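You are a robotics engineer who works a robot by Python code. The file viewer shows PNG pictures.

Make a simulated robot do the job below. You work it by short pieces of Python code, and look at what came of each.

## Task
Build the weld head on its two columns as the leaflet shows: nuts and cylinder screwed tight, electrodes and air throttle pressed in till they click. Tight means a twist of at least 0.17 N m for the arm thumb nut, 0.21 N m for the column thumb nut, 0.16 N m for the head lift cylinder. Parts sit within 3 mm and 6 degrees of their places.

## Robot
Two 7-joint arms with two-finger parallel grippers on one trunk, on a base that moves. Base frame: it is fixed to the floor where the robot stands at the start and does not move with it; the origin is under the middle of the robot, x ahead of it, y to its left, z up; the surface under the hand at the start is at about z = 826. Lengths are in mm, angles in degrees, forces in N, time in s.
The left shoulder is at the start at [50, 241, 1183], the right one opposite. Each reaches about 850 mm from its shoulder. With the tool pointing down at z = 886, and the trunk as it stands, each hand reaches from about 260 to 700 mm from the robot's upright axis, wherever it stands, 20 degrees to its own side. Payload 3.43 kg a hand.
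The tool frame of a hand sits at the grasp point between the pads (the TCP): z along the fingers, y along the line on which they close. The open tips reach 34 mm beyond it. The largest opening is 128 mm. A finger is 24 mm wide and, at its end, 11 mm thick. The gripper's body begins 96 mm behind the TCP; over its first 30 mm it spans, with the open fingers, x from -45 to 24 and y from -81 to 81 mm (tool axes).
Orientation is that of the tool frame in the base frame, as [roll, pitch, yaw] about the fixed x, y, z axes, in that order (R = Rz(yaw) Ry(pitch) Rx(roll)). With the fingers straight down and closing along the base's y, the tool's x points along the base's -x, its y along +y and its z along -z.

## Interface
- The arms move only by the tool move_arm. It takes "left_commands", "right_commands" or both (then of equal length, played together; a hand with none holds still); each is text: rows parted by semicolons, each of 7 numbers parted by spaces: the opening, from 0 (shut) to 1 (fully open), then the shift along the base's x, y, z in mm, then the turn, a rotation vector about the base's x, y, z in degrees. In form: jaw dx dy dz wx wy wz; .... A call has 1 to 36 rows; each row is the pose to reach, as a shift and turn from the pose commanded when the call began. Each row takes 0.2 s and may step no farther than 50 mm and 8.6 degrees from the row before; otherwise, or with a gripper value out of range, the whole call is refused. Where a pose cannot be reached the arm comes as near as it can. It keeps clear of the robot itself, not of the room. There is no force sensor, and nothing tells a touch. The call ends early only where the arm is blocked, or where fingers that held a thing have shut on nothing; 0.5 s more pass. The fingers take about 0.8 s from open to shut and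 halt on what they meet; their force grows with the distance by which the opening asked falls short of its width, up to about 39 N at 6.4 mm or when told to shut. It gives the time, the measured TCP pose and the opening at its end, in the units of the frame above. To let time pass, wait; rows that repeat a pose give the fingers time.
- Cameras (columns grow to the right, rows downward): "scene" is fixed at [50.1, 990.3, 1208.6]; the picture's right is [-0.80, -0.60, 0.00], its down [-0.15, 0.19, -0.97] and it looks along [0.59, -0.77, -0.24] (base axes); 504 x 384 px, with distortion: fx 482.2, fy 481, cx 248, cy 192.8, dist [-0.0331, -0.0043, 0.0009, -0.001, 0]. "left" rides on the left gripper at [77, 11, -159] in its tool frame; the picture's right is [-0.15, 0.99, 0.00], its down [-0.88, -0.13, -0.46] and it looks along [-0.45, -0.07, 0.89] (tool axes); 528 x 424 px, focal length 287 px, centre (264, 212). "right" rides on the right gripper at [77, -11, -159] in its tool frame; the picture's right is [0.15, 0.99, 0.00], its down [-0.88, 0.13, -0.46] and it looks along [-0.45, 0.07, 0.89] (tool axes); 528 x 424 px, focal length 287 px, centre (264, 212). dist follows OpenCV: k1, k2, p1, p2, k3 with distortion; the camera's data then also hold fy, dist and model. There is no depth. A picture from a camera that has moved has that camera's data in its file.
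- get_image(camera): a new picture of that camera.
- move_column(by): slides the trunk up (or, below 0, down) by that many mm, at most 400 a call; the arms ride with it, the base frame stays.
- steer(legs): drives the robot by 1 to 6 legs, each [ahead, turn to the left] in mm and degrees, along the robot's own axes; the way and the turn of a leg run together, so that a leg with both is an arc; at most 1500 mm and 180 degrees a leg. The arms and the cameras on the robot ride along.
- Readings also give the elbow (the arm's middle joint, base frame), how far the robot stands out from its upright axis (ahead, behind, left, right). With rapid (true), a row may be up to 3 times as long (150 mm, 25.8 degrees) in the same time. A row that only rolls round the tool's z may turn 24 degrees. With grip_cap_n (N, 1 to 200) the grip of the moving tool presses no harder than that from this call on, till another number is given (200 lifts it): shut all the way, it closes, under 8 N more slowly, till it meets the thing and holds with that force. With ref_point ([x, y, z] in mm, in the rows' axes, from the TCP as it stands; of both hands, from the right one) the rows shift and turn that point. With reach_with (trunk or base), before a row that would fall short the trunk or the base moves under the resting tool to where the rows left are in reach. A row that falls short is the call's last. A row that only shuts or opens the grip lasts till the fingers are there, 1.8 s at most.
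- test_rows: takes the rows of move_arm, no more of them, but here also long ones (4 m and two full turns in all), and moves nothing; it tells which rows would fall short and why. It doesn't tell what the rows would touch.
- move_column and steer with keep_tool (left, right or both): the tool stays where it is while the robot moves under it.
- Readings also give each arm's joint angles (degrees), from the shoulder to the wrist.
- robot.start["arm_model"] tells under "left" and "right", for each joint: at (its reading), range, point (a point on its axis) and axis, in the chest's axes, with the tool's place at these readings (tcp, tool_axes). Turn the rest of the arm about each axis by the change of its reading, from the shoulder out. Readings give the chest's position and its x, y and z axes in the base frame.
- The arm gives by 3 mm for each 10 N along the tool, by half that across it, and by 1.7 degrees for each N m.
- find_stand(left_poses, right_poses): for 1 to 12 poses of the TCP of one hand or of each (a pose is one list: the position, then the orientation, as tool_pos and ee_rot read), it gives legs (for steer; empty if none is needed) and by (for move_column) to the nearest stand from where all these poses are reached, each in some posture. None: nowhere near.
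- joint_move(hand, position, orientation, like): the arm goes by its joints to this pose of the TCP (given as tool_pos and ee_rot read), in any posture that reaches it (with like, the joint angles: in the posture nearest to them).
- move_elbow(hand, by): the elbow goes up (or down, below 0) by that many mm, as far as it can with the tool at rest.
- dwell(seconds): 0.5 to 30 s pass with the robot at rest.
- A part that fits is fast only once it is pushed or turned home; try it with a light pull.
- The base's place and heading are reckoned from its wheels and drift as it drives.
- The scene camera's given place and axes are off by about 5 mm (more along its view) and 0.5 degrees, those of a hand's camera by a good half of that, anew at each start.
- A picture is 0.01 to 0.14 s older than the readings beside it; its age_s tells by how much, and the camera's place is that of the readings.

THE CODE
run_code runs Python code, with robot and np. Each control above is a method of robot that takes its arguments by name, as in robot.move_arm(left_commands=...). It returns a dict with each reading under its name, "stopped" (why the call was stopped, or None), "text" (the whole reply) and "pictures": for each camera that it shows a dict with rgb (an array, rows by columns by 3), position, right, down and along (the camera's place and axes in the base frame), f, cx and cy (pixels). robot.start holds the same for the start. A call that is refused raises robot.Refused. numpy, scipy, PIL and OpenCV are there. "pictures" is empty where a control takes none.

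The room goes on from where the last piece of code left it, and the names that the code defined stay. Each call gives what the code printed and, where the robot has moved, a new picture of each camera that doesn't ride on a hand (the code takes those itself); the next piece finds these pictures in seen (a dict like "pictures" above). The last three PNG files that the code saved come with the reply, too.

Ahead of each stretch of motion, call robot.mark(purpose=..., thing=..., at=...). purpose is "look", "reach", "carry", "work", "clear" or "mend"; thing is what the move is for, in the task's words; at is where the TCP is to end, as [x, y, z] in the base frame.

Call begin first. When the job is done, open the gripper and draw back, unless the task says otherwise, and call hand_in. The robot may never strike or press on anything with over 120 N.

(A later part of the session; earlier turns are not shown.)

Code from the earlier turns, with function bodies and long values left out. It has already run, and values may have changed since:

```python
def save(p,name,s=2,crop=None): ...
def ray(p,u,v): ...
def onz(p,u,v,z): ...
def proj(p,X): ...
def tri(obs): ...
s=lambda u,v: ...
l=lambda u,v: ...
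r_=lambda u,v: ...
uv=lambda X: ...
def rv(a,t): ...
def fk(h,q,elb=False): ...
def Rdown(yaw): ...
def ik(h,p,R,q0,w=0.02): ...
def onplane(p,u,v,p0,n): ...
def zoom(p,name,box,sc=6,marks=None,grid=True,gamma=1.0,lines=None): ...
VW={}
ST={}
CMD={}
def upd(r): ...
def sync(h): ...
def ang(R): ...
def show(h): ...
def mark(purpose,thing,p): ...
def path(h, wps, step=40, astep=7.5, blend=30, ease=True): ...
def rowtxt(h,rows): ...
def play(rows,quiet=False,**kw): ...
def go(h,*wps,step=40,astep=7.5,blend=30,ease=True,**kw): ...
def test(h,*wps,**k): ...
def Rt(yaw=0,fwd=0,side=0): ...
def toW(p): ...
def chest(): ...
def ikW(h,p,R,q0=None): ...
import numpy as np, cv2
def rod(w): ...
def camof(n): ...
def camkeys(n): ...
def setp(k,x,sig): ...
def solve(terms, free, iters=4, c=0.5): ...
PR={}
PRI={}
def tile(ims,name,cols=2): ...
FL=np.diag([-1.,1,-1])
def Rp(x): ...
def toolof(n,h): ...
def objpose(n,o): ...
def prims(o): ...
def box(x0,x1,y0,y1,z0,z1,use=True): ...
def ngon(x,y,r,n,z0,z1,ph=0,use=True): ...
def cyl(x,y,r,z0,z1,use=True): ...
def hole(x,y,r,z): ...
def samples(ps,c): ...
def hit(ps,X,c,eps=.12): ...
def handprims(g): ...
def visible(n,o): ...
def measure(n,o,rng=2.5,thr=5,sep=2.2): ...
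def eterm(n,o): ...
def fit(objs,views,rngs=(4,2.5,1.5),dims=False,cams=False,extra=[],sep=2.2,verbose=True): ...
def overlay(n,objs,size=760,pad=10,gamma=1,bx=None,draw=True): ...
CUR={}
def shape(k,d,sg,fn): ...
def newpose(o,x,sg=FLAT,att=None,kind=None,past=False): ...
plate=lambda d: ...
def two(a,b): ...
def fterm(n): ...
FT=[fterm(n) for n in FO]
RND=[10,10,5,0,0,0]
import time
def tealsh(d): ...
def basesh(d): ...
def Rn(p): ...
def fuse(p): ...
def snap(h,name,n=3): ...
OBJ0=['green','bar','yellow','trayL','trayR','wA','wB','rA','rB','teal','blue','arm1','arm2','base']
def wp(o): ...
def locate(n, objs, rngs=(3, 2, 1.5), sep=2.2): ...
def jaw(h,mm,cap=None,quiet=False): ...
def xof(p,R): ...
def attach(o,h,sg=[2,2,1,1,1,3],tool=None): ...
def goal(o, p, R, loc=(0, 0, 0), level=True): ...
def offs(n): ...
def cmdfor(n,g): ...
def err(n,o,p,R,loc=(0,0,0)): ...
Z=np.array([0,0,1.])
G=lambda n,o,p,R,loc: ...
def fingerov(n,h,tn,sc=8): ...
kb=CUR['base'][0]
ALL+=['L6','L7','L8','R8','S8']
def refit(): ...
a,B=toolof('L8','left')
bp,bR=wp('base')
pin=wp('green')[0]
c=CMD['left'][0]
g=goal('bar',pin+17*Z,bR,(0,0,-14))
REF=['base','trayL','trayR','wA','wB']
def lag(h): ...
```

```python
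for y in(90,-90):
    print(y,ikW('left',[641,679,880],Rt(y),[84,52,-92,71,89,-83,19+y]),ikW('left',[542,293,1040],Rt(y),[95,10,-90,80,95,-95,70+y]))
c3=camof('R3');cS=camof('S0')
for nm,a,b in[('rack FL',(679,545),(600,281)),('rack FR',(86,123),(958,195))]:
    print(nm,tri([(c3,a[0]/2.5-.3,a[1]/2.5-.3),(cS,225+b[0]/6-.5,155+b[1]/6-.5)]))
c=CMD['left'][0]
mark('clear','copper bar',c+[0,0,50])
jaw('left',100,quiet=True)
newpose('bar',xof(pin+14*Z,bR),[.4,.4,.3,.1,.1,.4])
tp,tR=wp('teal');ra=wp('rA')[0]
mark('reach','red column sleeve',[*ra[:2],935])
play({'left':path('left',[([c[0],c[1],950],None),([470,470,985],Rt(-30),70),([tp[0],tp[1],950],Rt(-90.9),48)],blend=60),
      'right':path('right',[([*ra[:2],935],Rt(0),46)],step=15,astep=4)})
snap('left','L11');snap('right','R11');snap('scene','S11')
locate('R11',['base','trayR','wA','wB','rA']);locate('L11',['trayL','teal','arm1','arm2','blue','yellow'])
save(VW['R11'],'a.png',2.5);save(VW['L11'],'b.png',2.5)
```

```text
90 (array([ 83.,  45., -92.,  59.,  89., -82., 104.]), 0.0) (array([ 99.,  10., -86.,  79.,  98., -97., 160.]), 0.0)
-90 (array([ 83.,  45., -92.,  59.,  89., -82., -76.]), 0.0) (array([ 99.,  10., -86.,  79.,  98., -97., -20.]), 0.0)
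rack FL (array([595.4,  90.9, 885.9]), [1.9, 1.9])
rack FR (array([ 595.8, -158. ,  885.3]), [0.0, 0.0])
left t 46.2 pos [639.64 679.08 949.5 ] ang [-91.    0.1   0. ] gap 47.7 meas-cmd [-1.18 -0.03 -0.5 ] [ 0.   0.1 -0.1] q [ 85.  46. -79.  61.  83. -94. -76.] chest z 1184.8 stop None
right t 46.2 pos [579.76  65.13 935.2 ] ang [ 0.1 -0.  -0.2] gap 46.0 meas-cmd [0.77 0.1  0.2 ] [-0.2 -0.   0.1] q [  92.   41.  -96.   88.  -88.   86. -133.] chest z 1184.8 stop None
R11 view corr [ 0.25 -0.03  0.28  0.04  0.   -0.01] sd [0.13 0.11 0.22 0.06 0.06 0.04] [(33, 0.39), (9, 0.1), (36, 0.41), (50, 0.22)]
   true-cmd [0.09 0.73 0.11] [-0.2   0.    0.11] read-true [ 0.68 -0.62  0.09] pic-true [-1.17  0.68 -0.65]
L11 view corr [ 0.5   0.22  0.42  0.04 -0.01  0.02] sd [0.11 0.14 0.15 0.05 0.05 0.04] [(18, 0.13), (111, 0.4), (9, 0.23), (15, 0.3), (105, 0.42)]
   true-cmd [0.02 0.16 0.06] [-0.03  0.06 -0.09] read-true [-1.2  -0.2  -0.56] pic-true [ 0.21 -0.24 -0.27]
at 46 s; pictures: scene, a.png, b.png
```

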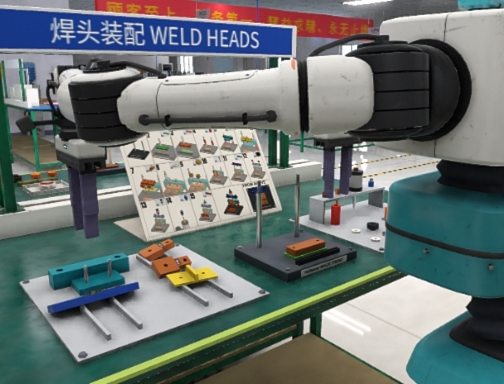

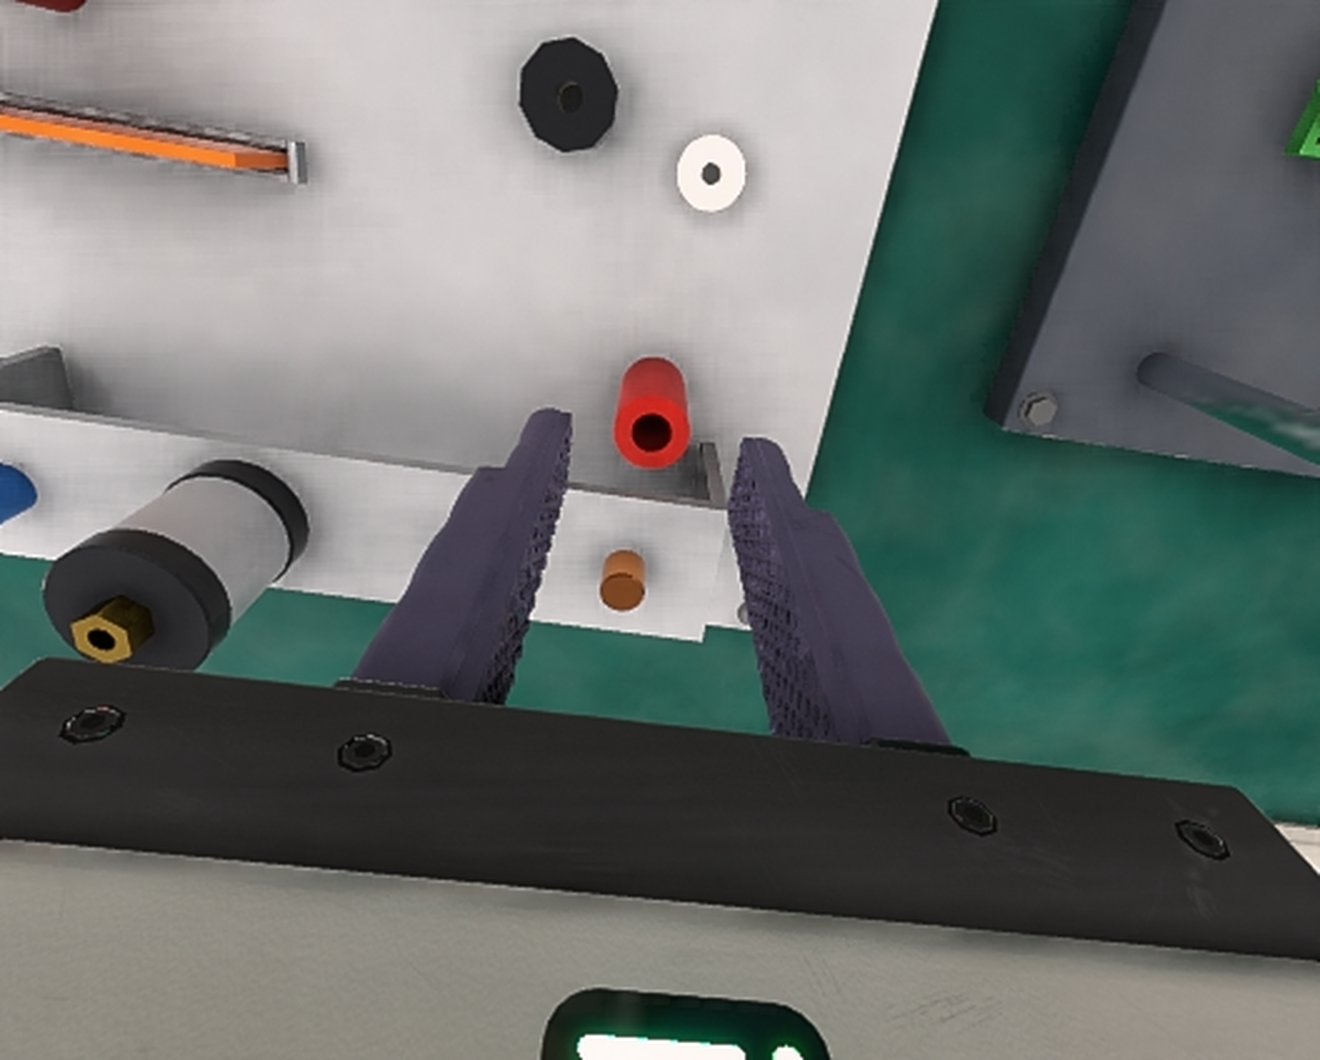

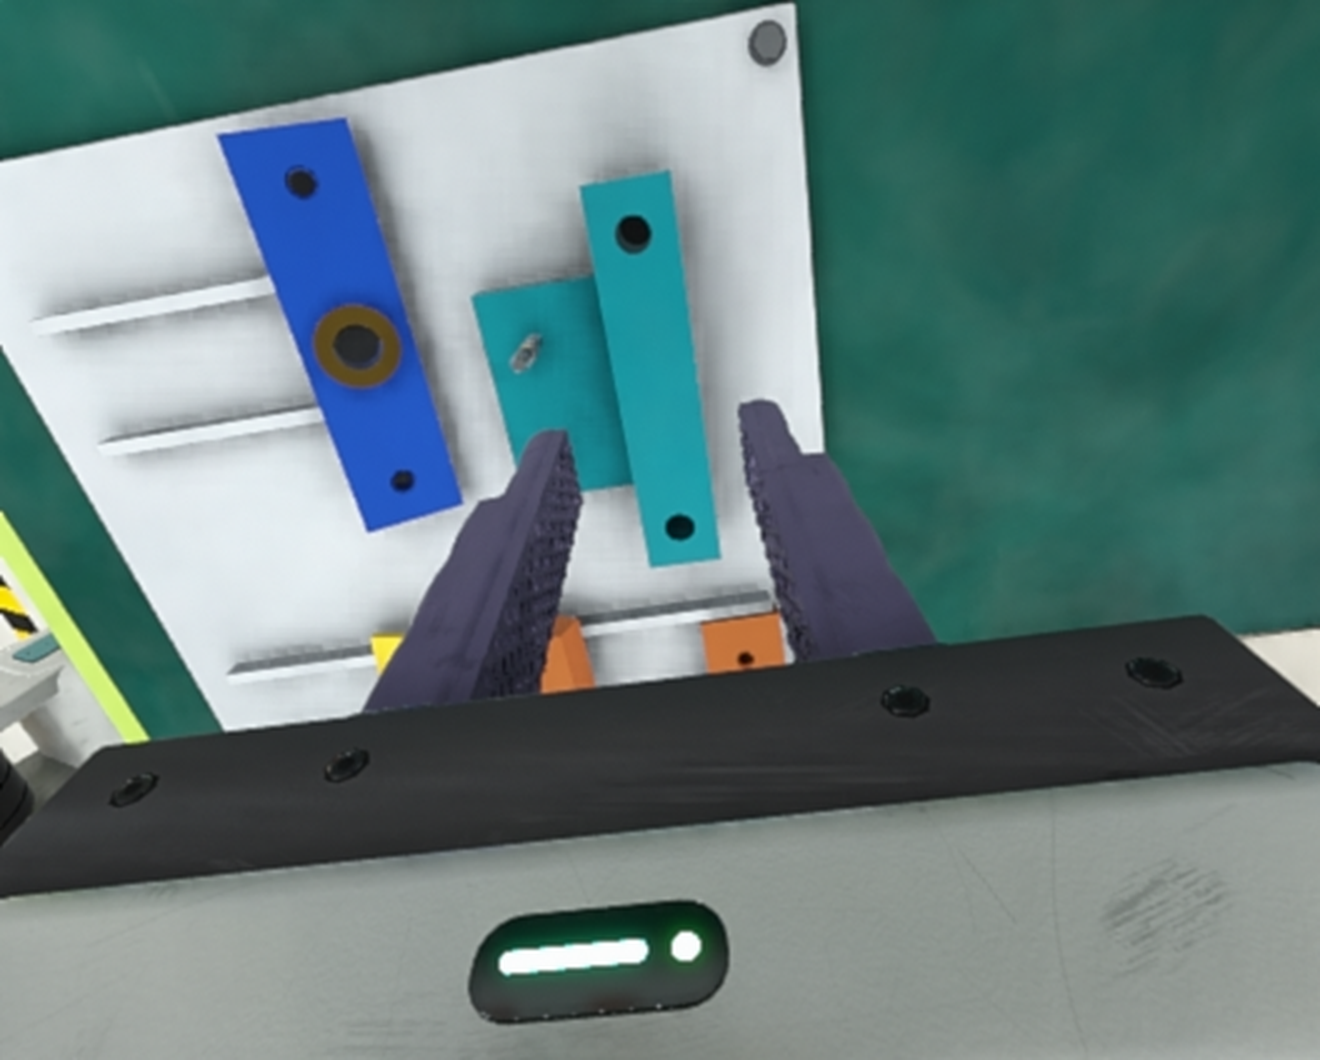

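```python
shape('rack',[50,250,3],[3,3,0],lambda d:[box(-d[0]/2,d[0]/2,-d[1]/2,d[1]/2,-d[2],0,'t')])
newpose('rack',[620.5,-33.5,885.5,0,0,-.2],[5,5,3,.02,.02,.1],past=True)
shape('elec',[6,14,2.5,50],[1,2,0,0],lambda d:[cyl(0,0,d[0],-d[1],0),cyl(0,0,d[2],-d[1]-d[3],-d[1],'s')])
shape('black',[15,12,3.5],[1,2,1],lambda d:[ngon(0,0,d[0],10,-d[1],0),hole(0,0,d[2],0)])
shape('brass',[12.5,12,2.5],[1,2,1],lambda d:[ngon(0,0,d[0],10,-d[1],0),hole(0,0,d[2],0)])
shape('cyl',[19.5,8,8,56,3,7.5],[1,2,2,3,1,1],lambda d:[cyl(0,0,d[0],-d[1]-d[2],-d[1]),cyl(0,0,d[0]-1,-d[3]-d[1]+d[2],-d[1]-d[2],False),cyl(0,0,d[0],-d[3]-d[1],-d[3]-d[1]+d[2],'bs'),hole(0,0,d[4],0),cyl(0,0,d[5],-d[1],0,False)])
shape('thr',[4,7,8,17],[1,2,1,2],lambda d:[cyl(0,0,d[0],-d[1],0,'ts'),cyl(0,0,d[2],-d[1]-d[3],-d[1])])
dz=np.array([-.3,.2,0.2])
for o,k in[('e1','elec'),('e2','elec'),('cy','cyl'),('th','thr')]: newpose(o,[*(PR['p:'+o]+dz),0,0,0],RND,kind=k,past=True)
for o,k in[('kA','black'),('kB','black'),('n1','brass'),('n2','brass')]: newpose(o,[*(PR['p:'+o]+dz),0,0,0],[10,10,5,0,0,20],kind=k,past=True)
RV=['R0','R1','R2','R3','R11','S0','L0','L2']
SM=['rack','e1','e2','cy','th','kA','kB','n1','n2']
fit(SM,RV,(4,3,2,1.5,1.5),dims=True)
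tile([overlay('R3',['e1','e2','cy','th','rack']),overlay('S0',['e1','e2','cy','th','rack']),overlay('R11',['kA','wB']),overlay('R0',['kB','n1','n2'])],'a.png')
tile([overlay('S0',['kA','kB','n1','n2','wA','wB'],size=1500,pad=6)],'b.png',1)
```

```text
R0/rack:29,0.17 R0/e1:44,0.16 R0/e2:43,0.11 R0/th:28,0.26 R0/kA:31,0.14 R0/kB:47,0.10 R0/n1:31,0.10 R0/n2:46,0.10 R1/rack:13,0.21 R1/e1:37,0.13 R1/kA:53,0.17 R2/rack:7,0.20 R2/e2:43,0.13 R2/cy:15,0.10 R2/kA:61,0.09 R2/n1:55,0.19 R3/rack:32,0.13 R3/e1:40,0.12 R3/e2:40,0.24 R3/cy:43,0.31 R3/th:53,0.19 R3/kA:43,0.18 R11/rack:16,0.23 R11/e1:32,0.20 R11/cy:52,0.25 R11/th:4,0.25 R11/kA:40,0.21 S0/rack:33,0.18 S0/e1:45,0.48 S0/e2:44,0.33 S0/cy:64,0.24 S0/th:18,0.39 S0/kA:25,0.45 S0/kB:27,0.65 S0/n1:27,0.39 S0/n2:8,0.24 L0/rack:3,0.47 L0/th:11,0.41 L0/kA:27,0.65 L0/n1:40,0.18 L0/n2:62,0.24 L2/rack:9,0.22 L2/e1:41,0.36 L2/e2:17,0.49 L2/kA:8,0.32
  d:black [14.9  10.47  4.02] sd [0.05 0.26 0.06]
  d:brass [12.36 10.68  2.89] sd [0.08 0.3  0.08]
  d:cyl [19.64  8.77  9.36 55.19  3.03  7.5 ] sd [0.06 0.34 0.29 0.31 0.14 1.  ]
  d:elec [ 6.69 14.4   2.5  50.  ] sd [0.04 0.2  0.   0.  ]
  d:rack [ 50.44 250.65   3.  ] sd [0.2  0.21 0.  ]
  d:thr [ 4.81  8.19  7.78 17.  ] sd [0.09 0.29 0.08 2.  ]
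  o:cy_22 [621.05 -57.96 951.5    0.     0.     0.  ] sd [0.15 0.14 0.35 0.   0.   0.  ]
  o:e1_20 [621.49  62.29 901.97   0.     0.     0.  ] sd [0.1  0.06 0.17 0.   0.   0.  ]
  o:e2_21 [621.29  12.23 902.02   0.     0.     0.  ] sd [0.13 0.09 0.22 0.   0.   0.  ]
  o:kA_24 [490.59  26.9  840.44   0.     0.    -1.76] sd [0.05 0.07 0.17 0.   0.   1.27]
  o:kB_25 [ 433.85 -143.44  839.67    0.      0.     -6.67] sd [0.2  0.36 0.63 0.   0.   3.5 ]
  o:n1_26 [423.53 -22.75 840.11   0.     0.     1.54] sd [0.1  0.19 0.3  0.   0.   2.97]
  o:n2_27 [421.92 -78.63 839.96   0.     0.     9.42] sd [0.17 0.26 0.45 0.   0.   2.91]
  o:rack_19 [621.36 -32.88 886.73   0.    -0.    -0.2 ] sd [0.15 0.11 0.2  0.02 0.02 0.06]
  o:th_23 [ 620.72 -127.96  909.83    0.      0.      0.  ] sd [0.26 0.25 0.44 0.   0.   0.  ]
at 46 s; pictures: a.png, b.png
```

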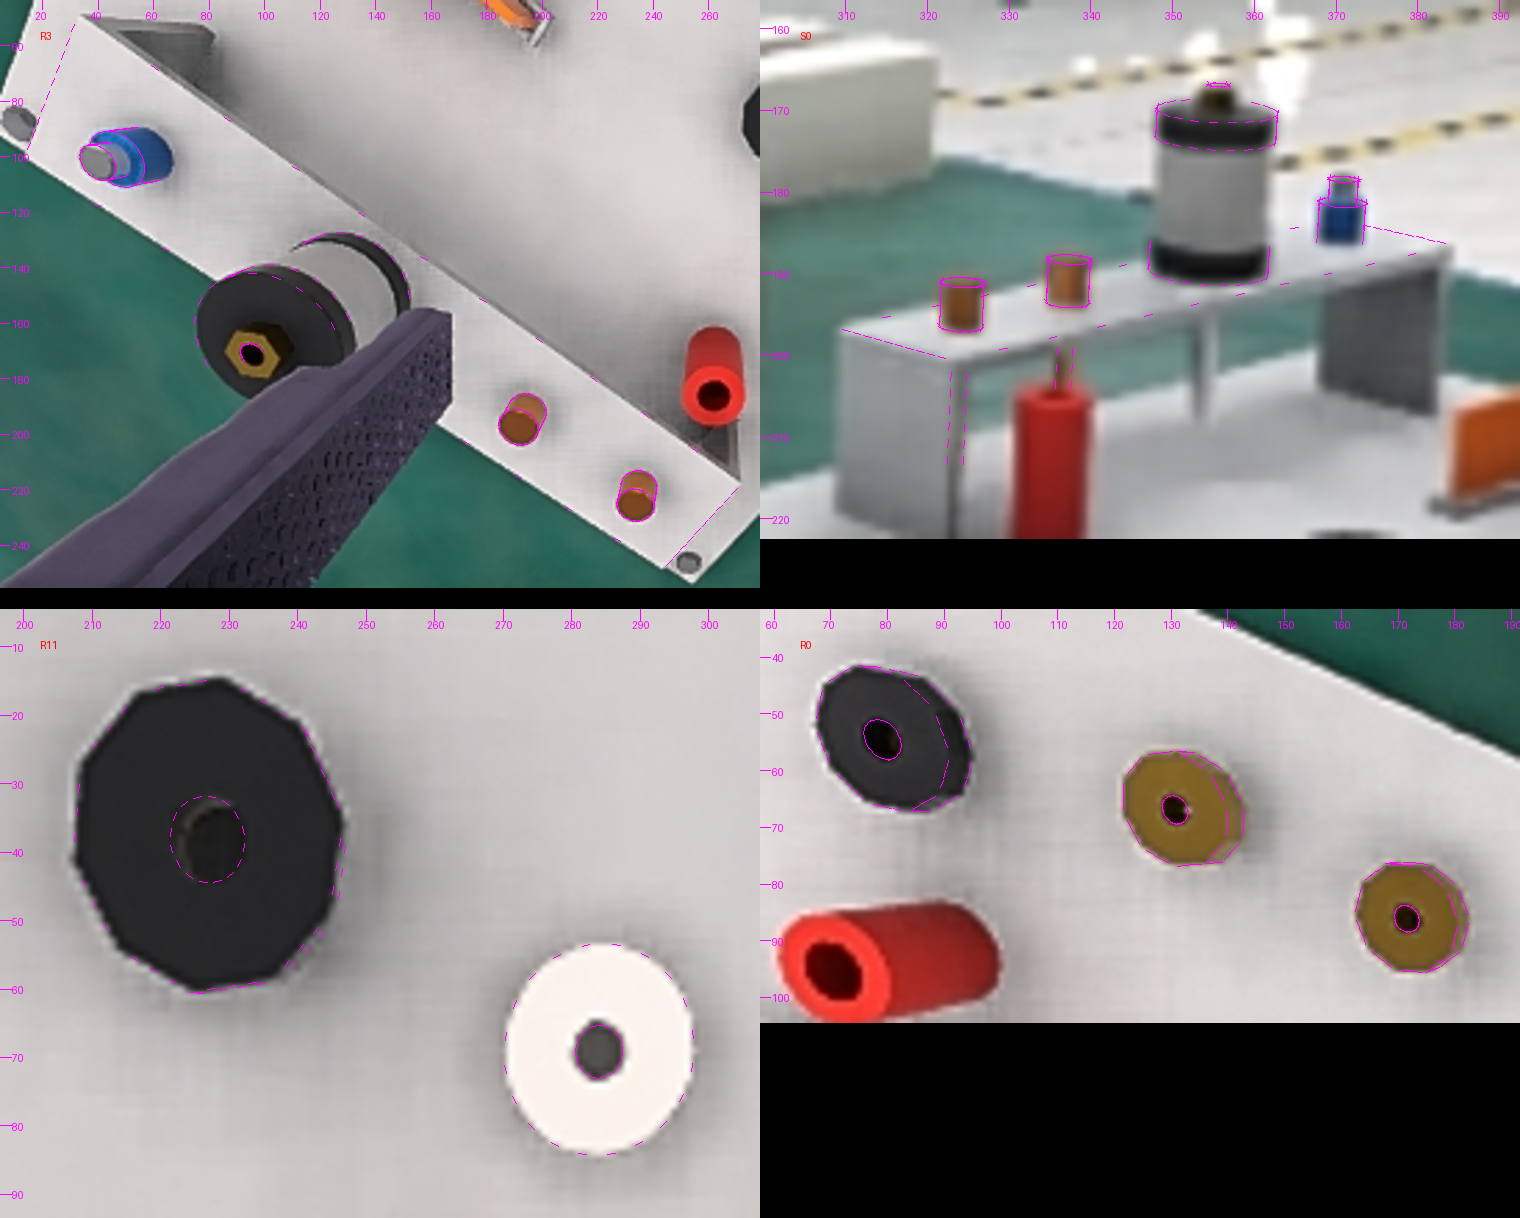

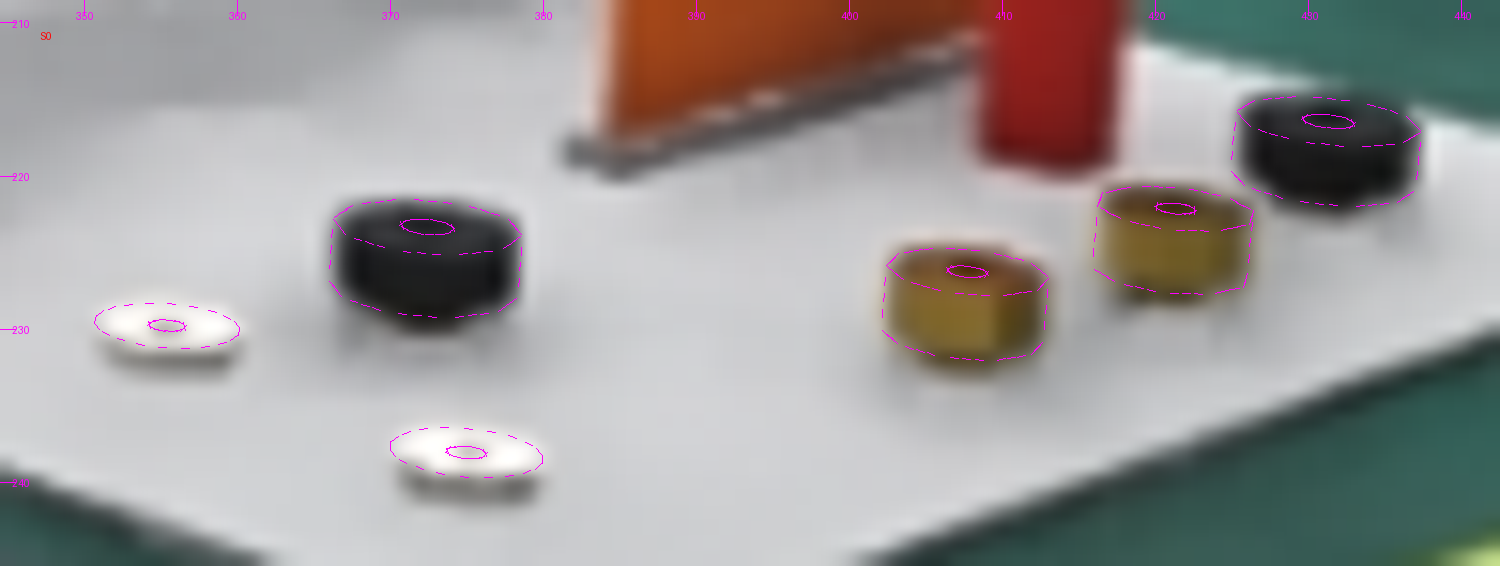

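```python
OBJ0+=SM;ALL+=['L11','R11','S11']
refit()
CMD['right']=(CMD['right'][0]+[-.2,.8,.1],CMD['right'][1])   # bookkeeping: the first reading was noisy
ra=wp('rA')[0];print(ra)
mark('reach','red column sleeve',[*ra[:2],891])
go('right',([ra[0]-.5,ra[1],891],None,42),step=20)
jaw('right',0,20)
attach('rA','right',[2,.5,1,1,1,0],tool=(CMD['right'][0],CMD['right'][1]@FL))
bp,bR=wp('base');colL=bp+bR@[0,55,145.4];colR=bp+bR@[0,-55,145.4]
g=goal('rA',colL+7*Z,np.eye(3),(0,0,-50));c=CMD['right'][0]
mark('carry','red column sleeve',[*colL[:2],905])
go('right',([c[0]-6,c[1],960],None),([548,170,1085],None),([*g[0][:2],1085],None),g,blend=45)
snap('right','R12');snap('scene','S12')
REF=['base','trayL','trayR','wA','wB','green','bar','kA','rack','e1','e2','yellow','arm1','arm2','n1']
locate('R12',REF);fit('rA','R12');err('R12','rA',colL,np.eye(3),(0,0,-50))
tile([overlay('R12',['rA','base'],bx=(200,120,320,230),gamma=.7),overlay('S12',['rA','base'],bx=(235,140,285,200))],'a.png')
```

```text
base [542.04 292.76 837.99   0.     0.01  -0.13] cL [ 1.7   2.33  0.87 -0.05 -0.19  0.19 -0.26 -0.09  0.23 -0.22] cR [ 2.01 -0.53  5.5  -0.04  0.03  0.19 -0.01  0.    0.04  0.04] [11.7  34.17  0.62] 30
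[578.8   65.13 874.46]
right t 47.5 pos [578.3   65.17 891.4 ] ang [ 0.1  0.1 -0.3] gap 43.0 meas-cmd [-0.    0.04  0.4 ] [-0.3  0.1  0.1] q [  88.   40.  -97.   88.  -92.   82. -133.] chest z 1184.8 stop None
right t 48.9 pos [578.23  65.05 891.9 ] ang [ 0.1  0.1 -0.3] gap 22.2 meas-cmd [-0.07 -0.08  0.9 ] [-0.3  0.1  0.1] q [  88.   40.  -97.   88.  -92.   82. -133.] chest z 1184.8 stop None
rA in hand [  0.5    0.   -16.54   0.     0.     0.  ]
right t 51.9 pos [ 541.51  346.83 1056.7 ] ang [ 0.1 -0.  -0.2] gap 22.2 meas-cmd [-0.18 -0.93 -0.23] [-0.2 -0.   0.1] q [ 104.   -2.  -89.   66.  -78.   96. -111.] chest z 1184.4 stop None
R12 view corr [ 0.37  0.66 -0.29  0.06 -0.02 -0.05] sd [0.13 0.1  0.07 0.02 0.03 0.01] [(108, 0.54), (22, 0.21), (12, 0.7), (6, 0.14), (36, 0.14), (46, 0.31), (85, 0.3), (3, 0.47), (13, 0.18), (27, 0.15), (92, 0.15), (117, 0.39), (161, 0.3)]
   true-cmd [ 0.07 -0.12 -0.41] [-0.05 -0.    0.05] read-true [-0.25 -0.81  0.18] pic-true [-0.48 -0.5   0.41]
R12/rA:39,0.24
  o:rA_28 [ -0.13  -0.08 -15.39  -0.03   0.6    0.  ] sd [0.33 0.11 0.74 0.28 0.32 0.  ]
   rA minus target [-1.08 -0.28  7.75] [-0.08  0.6   0.05]
at 52 s; pictures: scene, a.png
```

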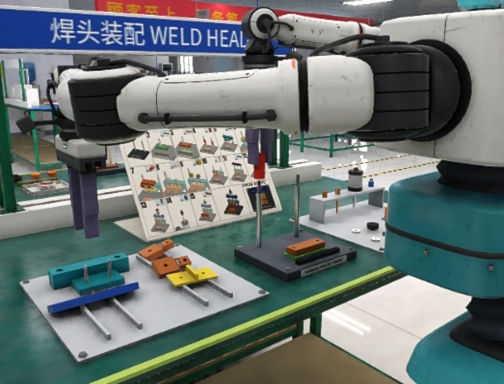

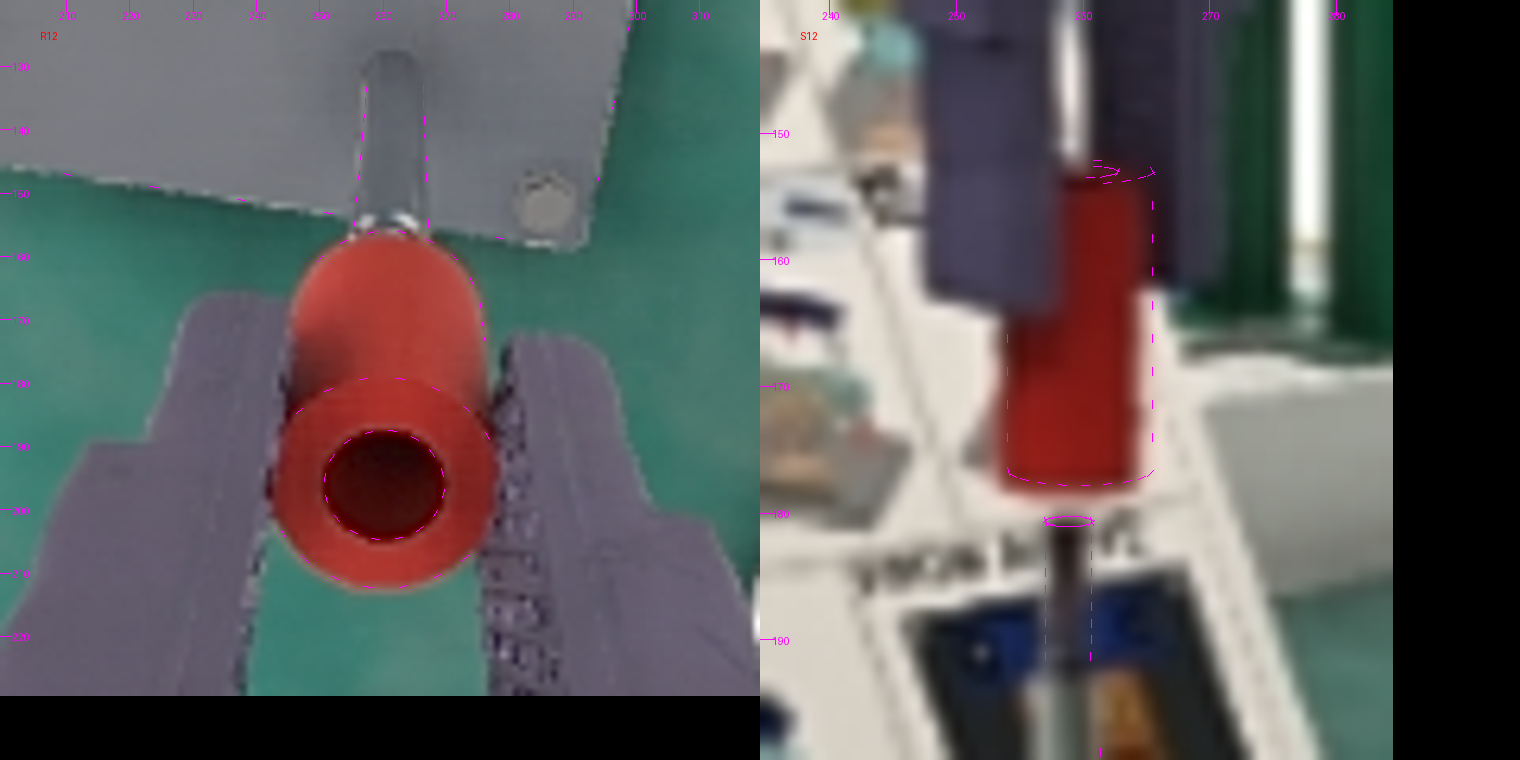

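```python
def toolof(n,h):
    n=VW[n].get('link',{}).get(h,n);p,R=VW[n]['tools'][h]
    if VW[n]['cam']==h:
        camkeys(n);d=PR['v:'+n];p=p+d[:3];R=rod(d[3:])@R
    return p,R@FL
def shots(k,hs=('left','right')):
    ln={h:h[0].upper()+str(k) for h in hs}
    for h in list(hs)+['scene']:
        snap(h,h[0].upper()+str(k))['link']=ln
def setd(k,d,sg=0.05): setp('d:'+k,d,sg)
VW['S12']['link']={'right':'R12'}
setd('red',[12,6,50]);k=CUR['rA'][0];PRI[k][1][:]=[1,.3,.4,.4,.6,0]
fit('rA',['R12','S12']);err('R12','rA',colL,np.eye(3),(0,0,-50))
I3=np.eye(3)
go('right',G('R12','rA',colL+3*Z,I3,(0,0,-50)),G('R12','rA',colL-34*Z,I3,(0,0,-50)),step=10,blend=.5)
if lag('right')<1.5:
    go('right',G('R12','rA',colL-144.8*Z,I3,(0,0,-50)),step=25)
shots(13,['right']);locate('R13',REF);err('R13','rA',colL-145.4*Z,I3,(0,0,-50))
tile([overlay('R13',['rA','base'],bx=(200,120,320,230),gamma=.7),overlay('S13',['rA','base'],bx=(235,200,285,260))],'a.png')
```

```text
R12/rA:37,0.39 S12/rA:23,0.43
  o:rA_28 [  0.23  -0.01 -16.27  -0.     0.07   0.  ] sd [0.16 0.12 0.28 0.23 0.28 0.  ]
   rA minus target [-0.25 -0.19  6.86] [-0.05  0.07  0.05]
right t 53.4 pos [ 542.67  347.54 1016.3 ] ang [ 0.1 -0.  -0.1] gap 22.2 meas-cmd [ 0.8  -0.35  0.23] [-0.15  0.07  0.15] q [ 101.   -2.  -92.   68.  -79.   92. -110.] chest z 1185.4 stop None
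right t 55.2 pos [541.4  348.04 906.7 ] ang [ 0.1 -0.1 -0.2] gap 22.2 meas-cmd [-0.46  0.15  1.43] [-0.25 -0.03  0.15] q [  90.   -2.  -99.   69.  -86.   82. -110.] chest z 1185.4 stop None
R13 view corr [ 0.54  0.15  0.01  0.03 -0.01 -0.01] sd [0.06 0.05 0.08 0.03 0.04 0.01] [(51, 0.45), (7, 0.63), (3, 1.4), (37, 0.36), (58, 0.5), (87, 0.23), (147, 0.5), (28, 0.39)]
   true-cmd [0.04 0.15 0.99] [-0.19 -0.04  0.11] read-true [-0.5  -0.    0.44] pic-true [-0.58 -0.3  -0.46]
   rA minus target [0.01 0.11 2.  ] [-0.14 -0.04  0.07]
at 55 s; pictures: scene, a.png
```

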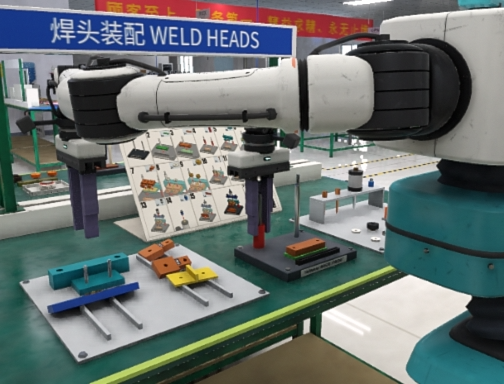

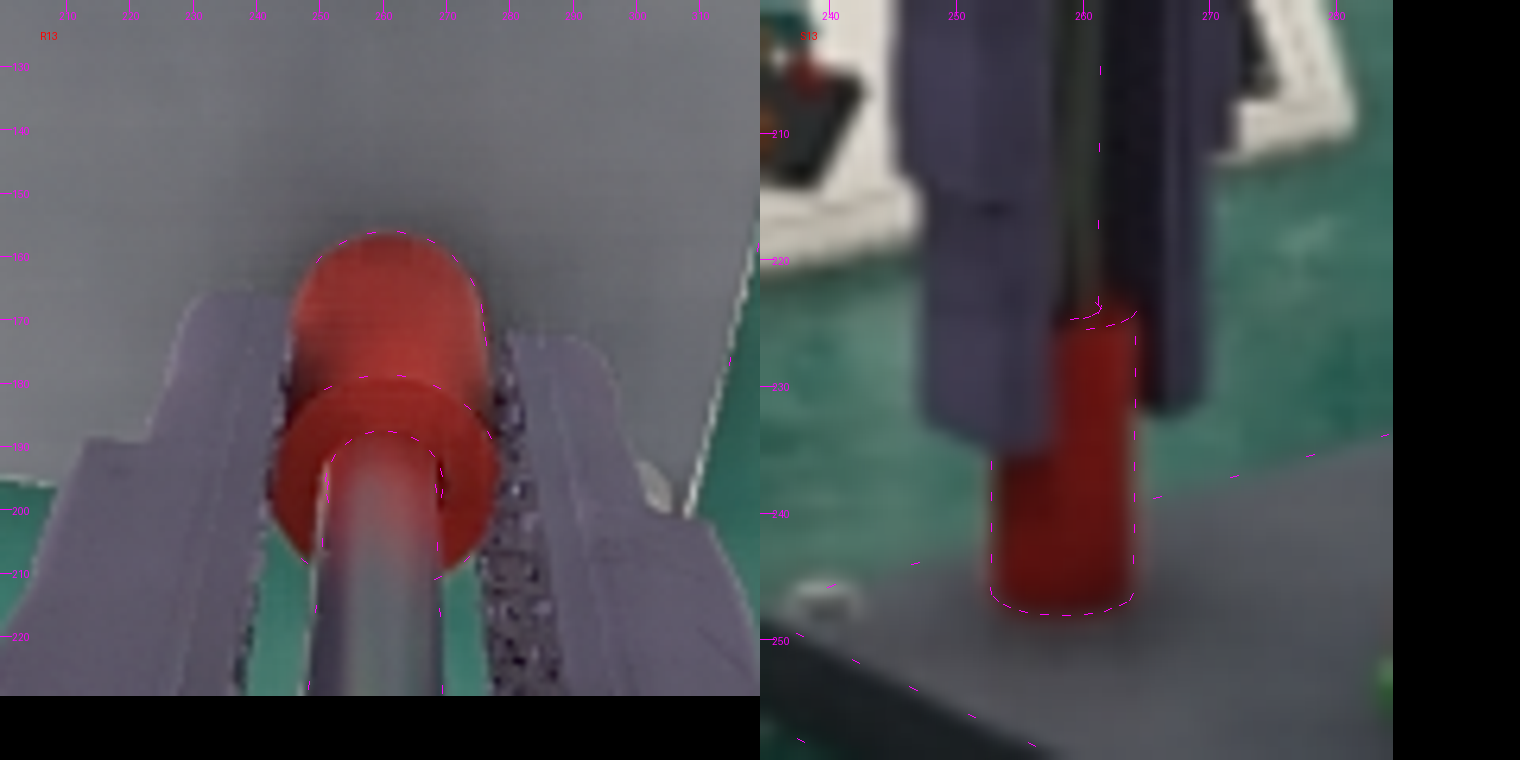

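```python
mark('clear','red column sleeve',[490,345,940])
jaw('right',44,quiet=True)
newpose('rA',[*colL[:2],889.3,0,0,0],[.4,.4,1,0,0,0])
rb=wp('rB')[0]
mark('reach','second red column sleeve',[*rb[:2],891])
go('right',([485,347,940],None),([480,100,955],None),([*rb[:2],935],None),blend=30)
shots(14,['right']);locate('R14',['trayR','rack','kA','wA','wB','cy','th','e1','e2'])
fit(['rB','kB','n1','n2'],['R0','R14','S0','R2'],(3,2,1.5))
save(VW['R14'],'a.png',2.5)
```

```text
right t 59.7 pos [ 477.04 -129.17  934.8 ] ang [ 0.1 -0.  -0.1] gap 44.5 meas-cmd [-1.08 -0.28 -0.2 ] [-0.15  0.07  0.15] q [  97.   77. -100.  105.  -90.   86. -152.] chest z 1184.0 stop None
R14 view corr [-0.34 -0.02  0.09  0.02  0.   -0.01] sd [0.17 0.18 0.21 0.05 0.06 0.04] [(18, 0.11), (50, 0.26), (36, 0.2), (36, 0.15)]
   true-cmd [-0.93 -0.15 -0.48] [-0.13  0.04  0.11] read-true [-0.14 -0.13  0.28] pic-true [ 0.81  0.17 -0.45]
R0/rB:57,0.34 R0/kB:47,0.10 R0/n1:31,0.07 R0/n2:44,0.12 R14/rB:48,0.39 R14/kB:46,0.28 R14/n1:61,0.30 R14/n2:49,0.28 S0/rB:25,0.54 S0/kB:27,0.47 S0/n1:27,0.42 S0/n2:8,0.42 R2/n1:55,0.14
  o:kB_25 [ 433.67 -142.89  840.25    0.      0.     -6.94] sd [0.1  0.09 0.27 0.   0.   2.02]
  o:n1_26 [423.44 -22.46 840.32   0.     0.     1.87] sd [0.06 0.06 0.12 0.   0.   1.78]
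  o:n2_27 [421.74 -78.25 840.64   0.     0.     8.83] sd [0.08 0.08 0.27 0.   0.   2.07]
  o:rB_9 [ 478.39 -129.23  874.63    0.      0.      0.  ] sd [0.11 0.09 0.27 0.   0.   0.  ]
at 60 s; pictures: scene, a.png
```

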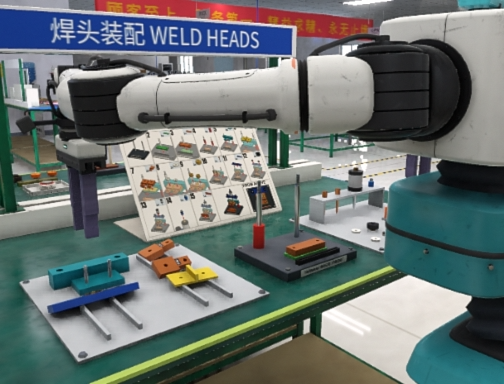

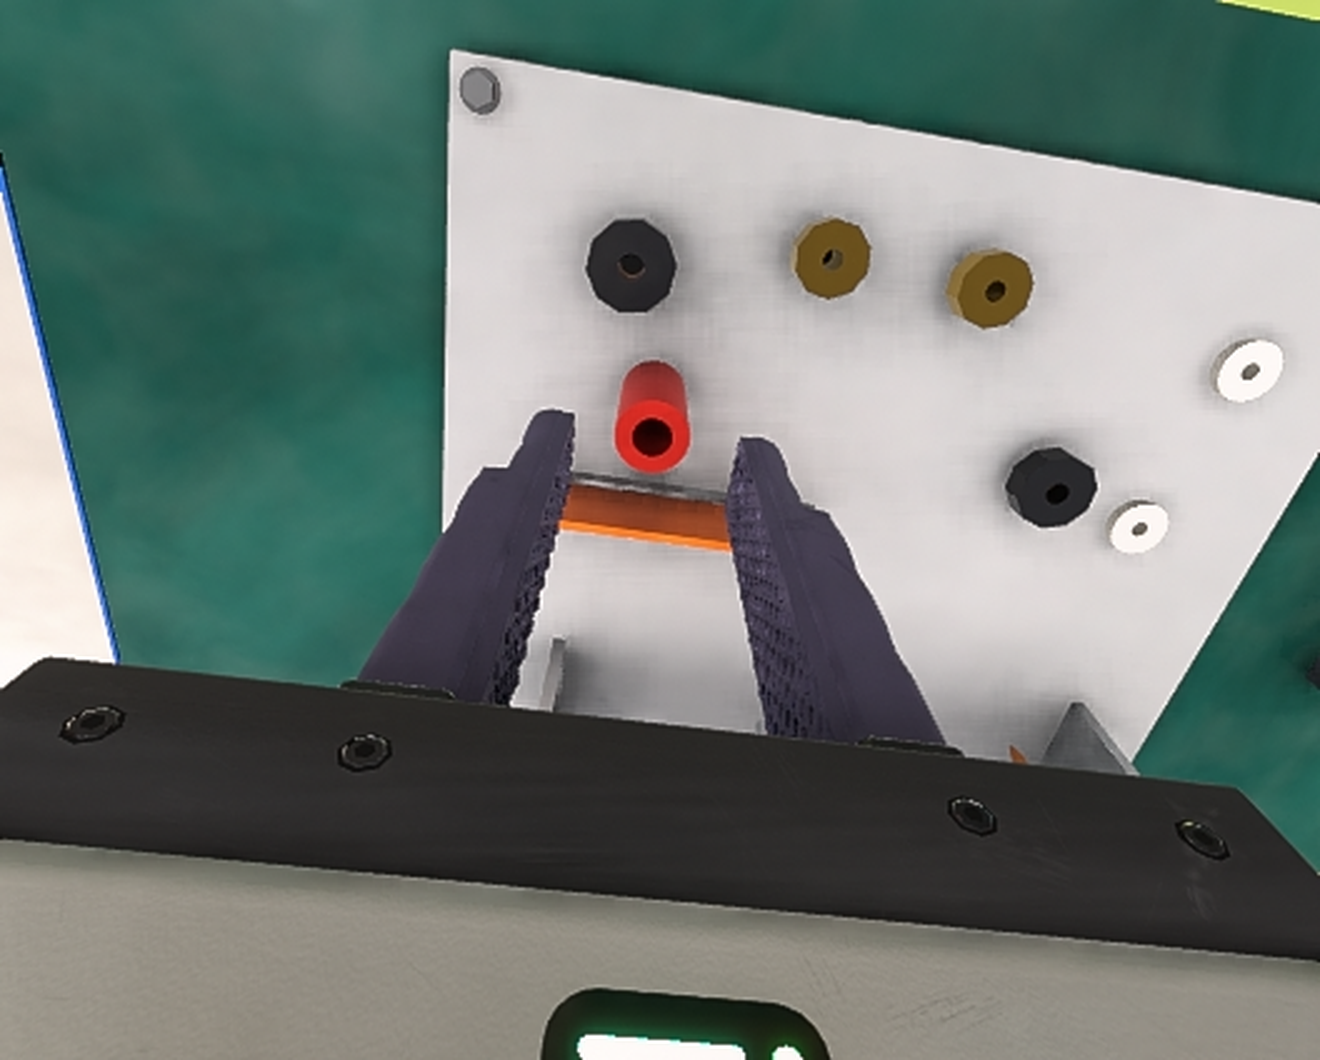

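```python
rb=wp('rB')[0];g=(np.array([*rb[:2],891.]),Rt(0))
go('right',cmdfor('R14',g),step=20)
jaw('right',0,20)
attach('rB','right',[1,.3,.4,.4,.6,0],tool=(g[0],I3))
g=goal('rB',colR+7*Z,I3,(0,0,-50));c=CMD['right'][0]
mark('carry','second red column sleeve',[*colR[:2],906])
go('right',([c[0],c[1],960],None),([525,160,1085],None),([*g[0][:2],1085],g[1]),g,blend=45)
shots(15,['right']);locate('R15',REF);fit('rB',['R15','S15']);e=err('R15','rB',colR,I3,(0,0,-50))
tile([overlay('R15',['rB','base'],bx=(200,120,320,230),gamma=.7),overlay('S15',['rB','base'],bx=(272,135,322,195))],'a.png')
```

```text
right t 60.8 pos [ 477.69 -129.31  891.1 ] ang [ 0.1 -0.  -0.2] gap 44.5 meas-cmd [-1.63 -0.23 -0.38] [-0.33  0.04  0.21] q [  91.   76. -102.  104.  -92.   80. -152.] chest z 1184.0 stop None
right t 62.4 pos [ 478.11 -129.72  891.2 ] ang [ 0.1 -0.  -0.2] gap 22.8 meas-cmd [-1.21 -0.64 -0.28] [-0.33  0.04  0.21] q [  91.   76. -102.  104.  -92.   80. -152.] chest z 1184.0 stop None
rB in hand [  0.     0.   -16.37   0.     0.     0.  ]
right t 65.9 pos [ 540.85  235.93 1056.8 ] ang [-0.1 -0.1 -0. ] gap 22.8 meas-cmd [-1.08 -1.82  0.04] [-0.  -0.1 -0.1] q [ 107.   18.  -94.   84.  -74.   93. -114.] chest z 1184.1 stop None
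R15 view corr [-0.34  0.68 -0.65  0.04 -0.08  0.03] sd [0.12 0.1  0.07 0.02 0.03 0.01] [(132, 0.51), (19, 0.2), (17, 0.64), (32, 0.2), (36, 0.18), (46, 0.29), (68, 0.41), (46, 0.18), (22, 0.18), (40, 0.18), (42, 0.15), (99, 0.16), (105, 0.37), (157, 0.28)]
   true-cmd [-0.56 -0.89 -0.02] [ 0.1  -0.19  0.  ] read-true [-0.52 -0.94  0.06] pic-true [ 1.19 -0.42  1.24]
R15/rB:41,0.42 S15/rB:26,0.40
  o:rB_30 [ -0.97   0.02 -16.25   0.22   0.11   0.  ] sd [0.15 0.11 0.28 0.21 0.24 0.  ]
   rB minus target [-1.42 -0.56  7.1 ] [ 0.32 -0.08  0.  ]
at 66 s; pictures: scene, a.png
```

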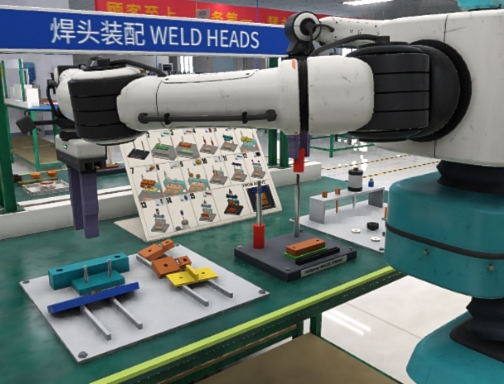

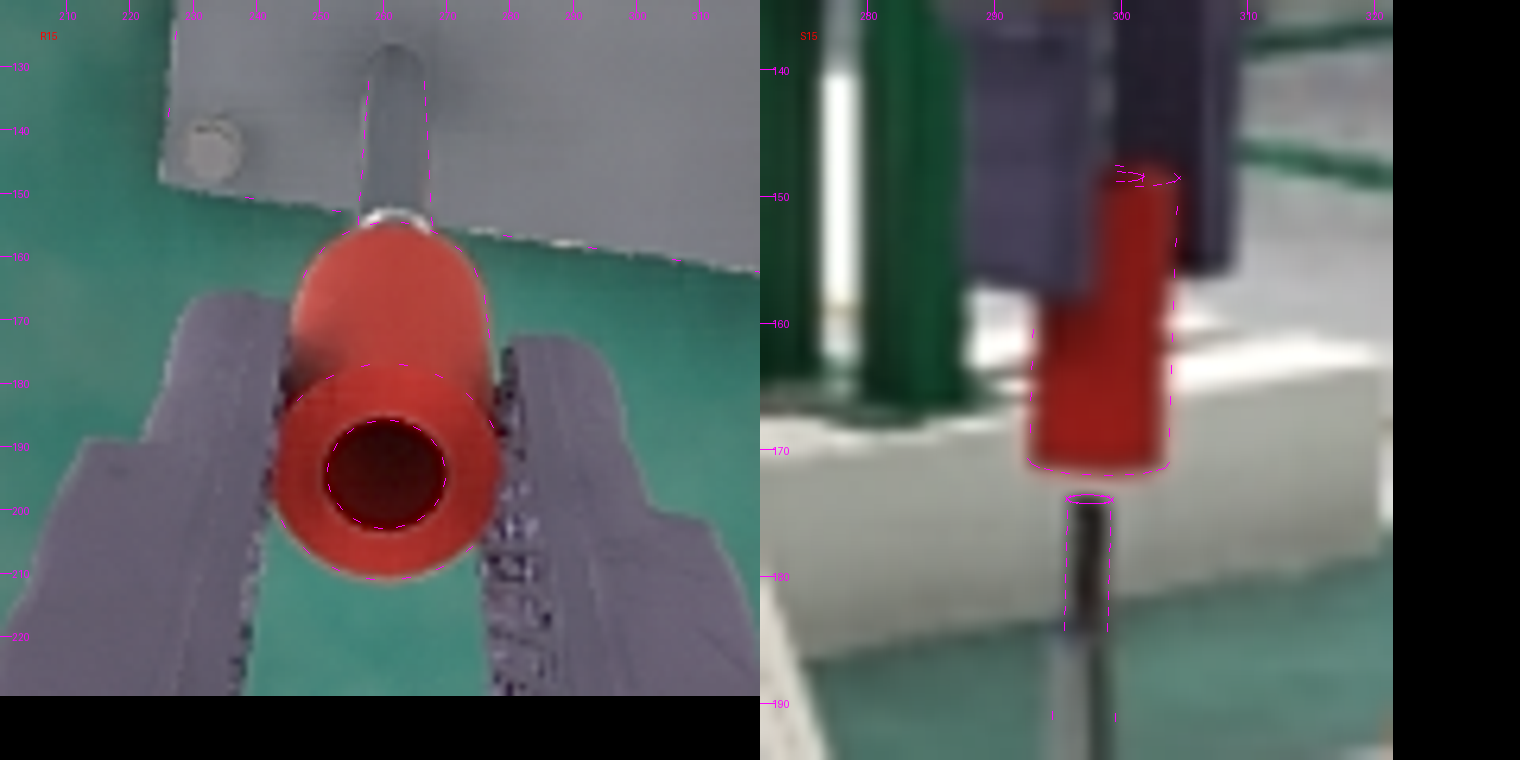

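```python
tgt=colR+[-.2,0,0]
go('right',G('R15','rB',tgt+3*Z,I3,(0,0,-50)),G('R15','rB',tgt-34*Z,I3,(0,0,-50)),step=10,blend=.5)
assert lag('right')<1.8
go('right',G('R15','rB',tgt-143.8*Z,I3,(0,0,-50)),step=25)
assert lag('right')<2.5
mark('clear','second red column sleeve',[438,85,1050])
jaw('right',42,quiet=True)
newpose('rB',[*colR[:2],889.3,0,0,0],[.4,.4,1,0,0,0])
go('right',([485,237,945],None),([438,85,1050],Rt(15)),blend=30)
shots(16);locate('R16',REF);fit(['rA','rB'],['R16','S16'])
fit(['green','bar'],['R16','S16','R15','R12'])
tp,tR=wp('teal');print(PR[CUR['teal'][0]],PR['d:teal'])
save(VW['R16'],'a.png',2.5)
```

```text
right t 67.4 pos [ 544.23  238.87 1016.  ] ang [ 0.   0.4 -0.6] gap 22.8 meas-cmd [0.99 0.18 0.34] [-0.28  0.32  0.01] q [ 103.   17.  -96.   85.  -77.   90. -113.] chest z 1184.1 stop None
right t 69.3 pos [543.07 238.16 907.1 ] ang [-0.1  0.1 -0.3] gap 22.3 meas-cmd [-0.17 -0.53  1.24] [ 0.02  0.02 -0.1 ] q [  94.   17. -103.   86.  -85.   79. -112.] chest z 1184.0 stop None
right t 72.3 pos [ 437.03   85.44 1049.4 ] ang [15.   -0.22 -0.04] gap 41.6 meas-cmd [-0.97  0.44 -0.6 ] [-0.04 -0.22 -0.  ] q [ 110.   52.  -93.  120.  -73.   95. -126.] chest z 1184.5 stop None
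R16 view corr [-0.05  0.12 -0.08 -0.05  0.04 -0.01] sd [0.18 0.11 0.12 0.02 0.05 0.02] [(73, 0.26), (6, 0.04), (27, 0.1), (36, 0.11), (20, 0.15), (8, 0.21), (95, 0.21), (41, 0.11), (19, 0.11), (94, 0.2), (31, 0.13)]
   true-cmd [-1.7   0.8  -0.39] [-0.15 -0.18 -0.06] read-true [ 0.73 -0.35 -0.21] pic-true [-0.63  0.11  0.38]
R16/rA:45,0.42 S16/rA:30,0.28 S16/rB:35,0.32
  o:rA_29 [542.7  347.62 888.77   0.     0.     0.  ] sd [0.17 0.19 0.24 0.   0.   0.  ]
  o:rB_31 [542.13 237.97 888.83   0.     0.     0.  ] sd [0.33 0.32 0.39 0.   0.   0.  ]
R16/green:8,0.36 R16/bar:93,0.19 S16/green:41,0.29 S16/bar:63,0.32 R15/green:46,0.22 R15/bar:68,0.30 R12/green:45,0.14 R12/bar:85,0.29
  o:bar_18 [456.26 292.79 858.45   0.05  -0.01  -0.22] sd [0.05 0.06 0.12 0.09 0.1  0.1 ]
  o:green_16 [456.3  292.5  843.77   0.01   0.    -0.18] sd [0.08 0.09 0.19 0.1  0.1  0.15]
[640.57 679.02 853.96  -0.17  -0.13  -0.92] [ 29.81 143.46  29.53  55.05   5.64  63.45  83.24  18.54  43.97   3.31
  11.82]
at 72 s; pictures: scene, a.png
```

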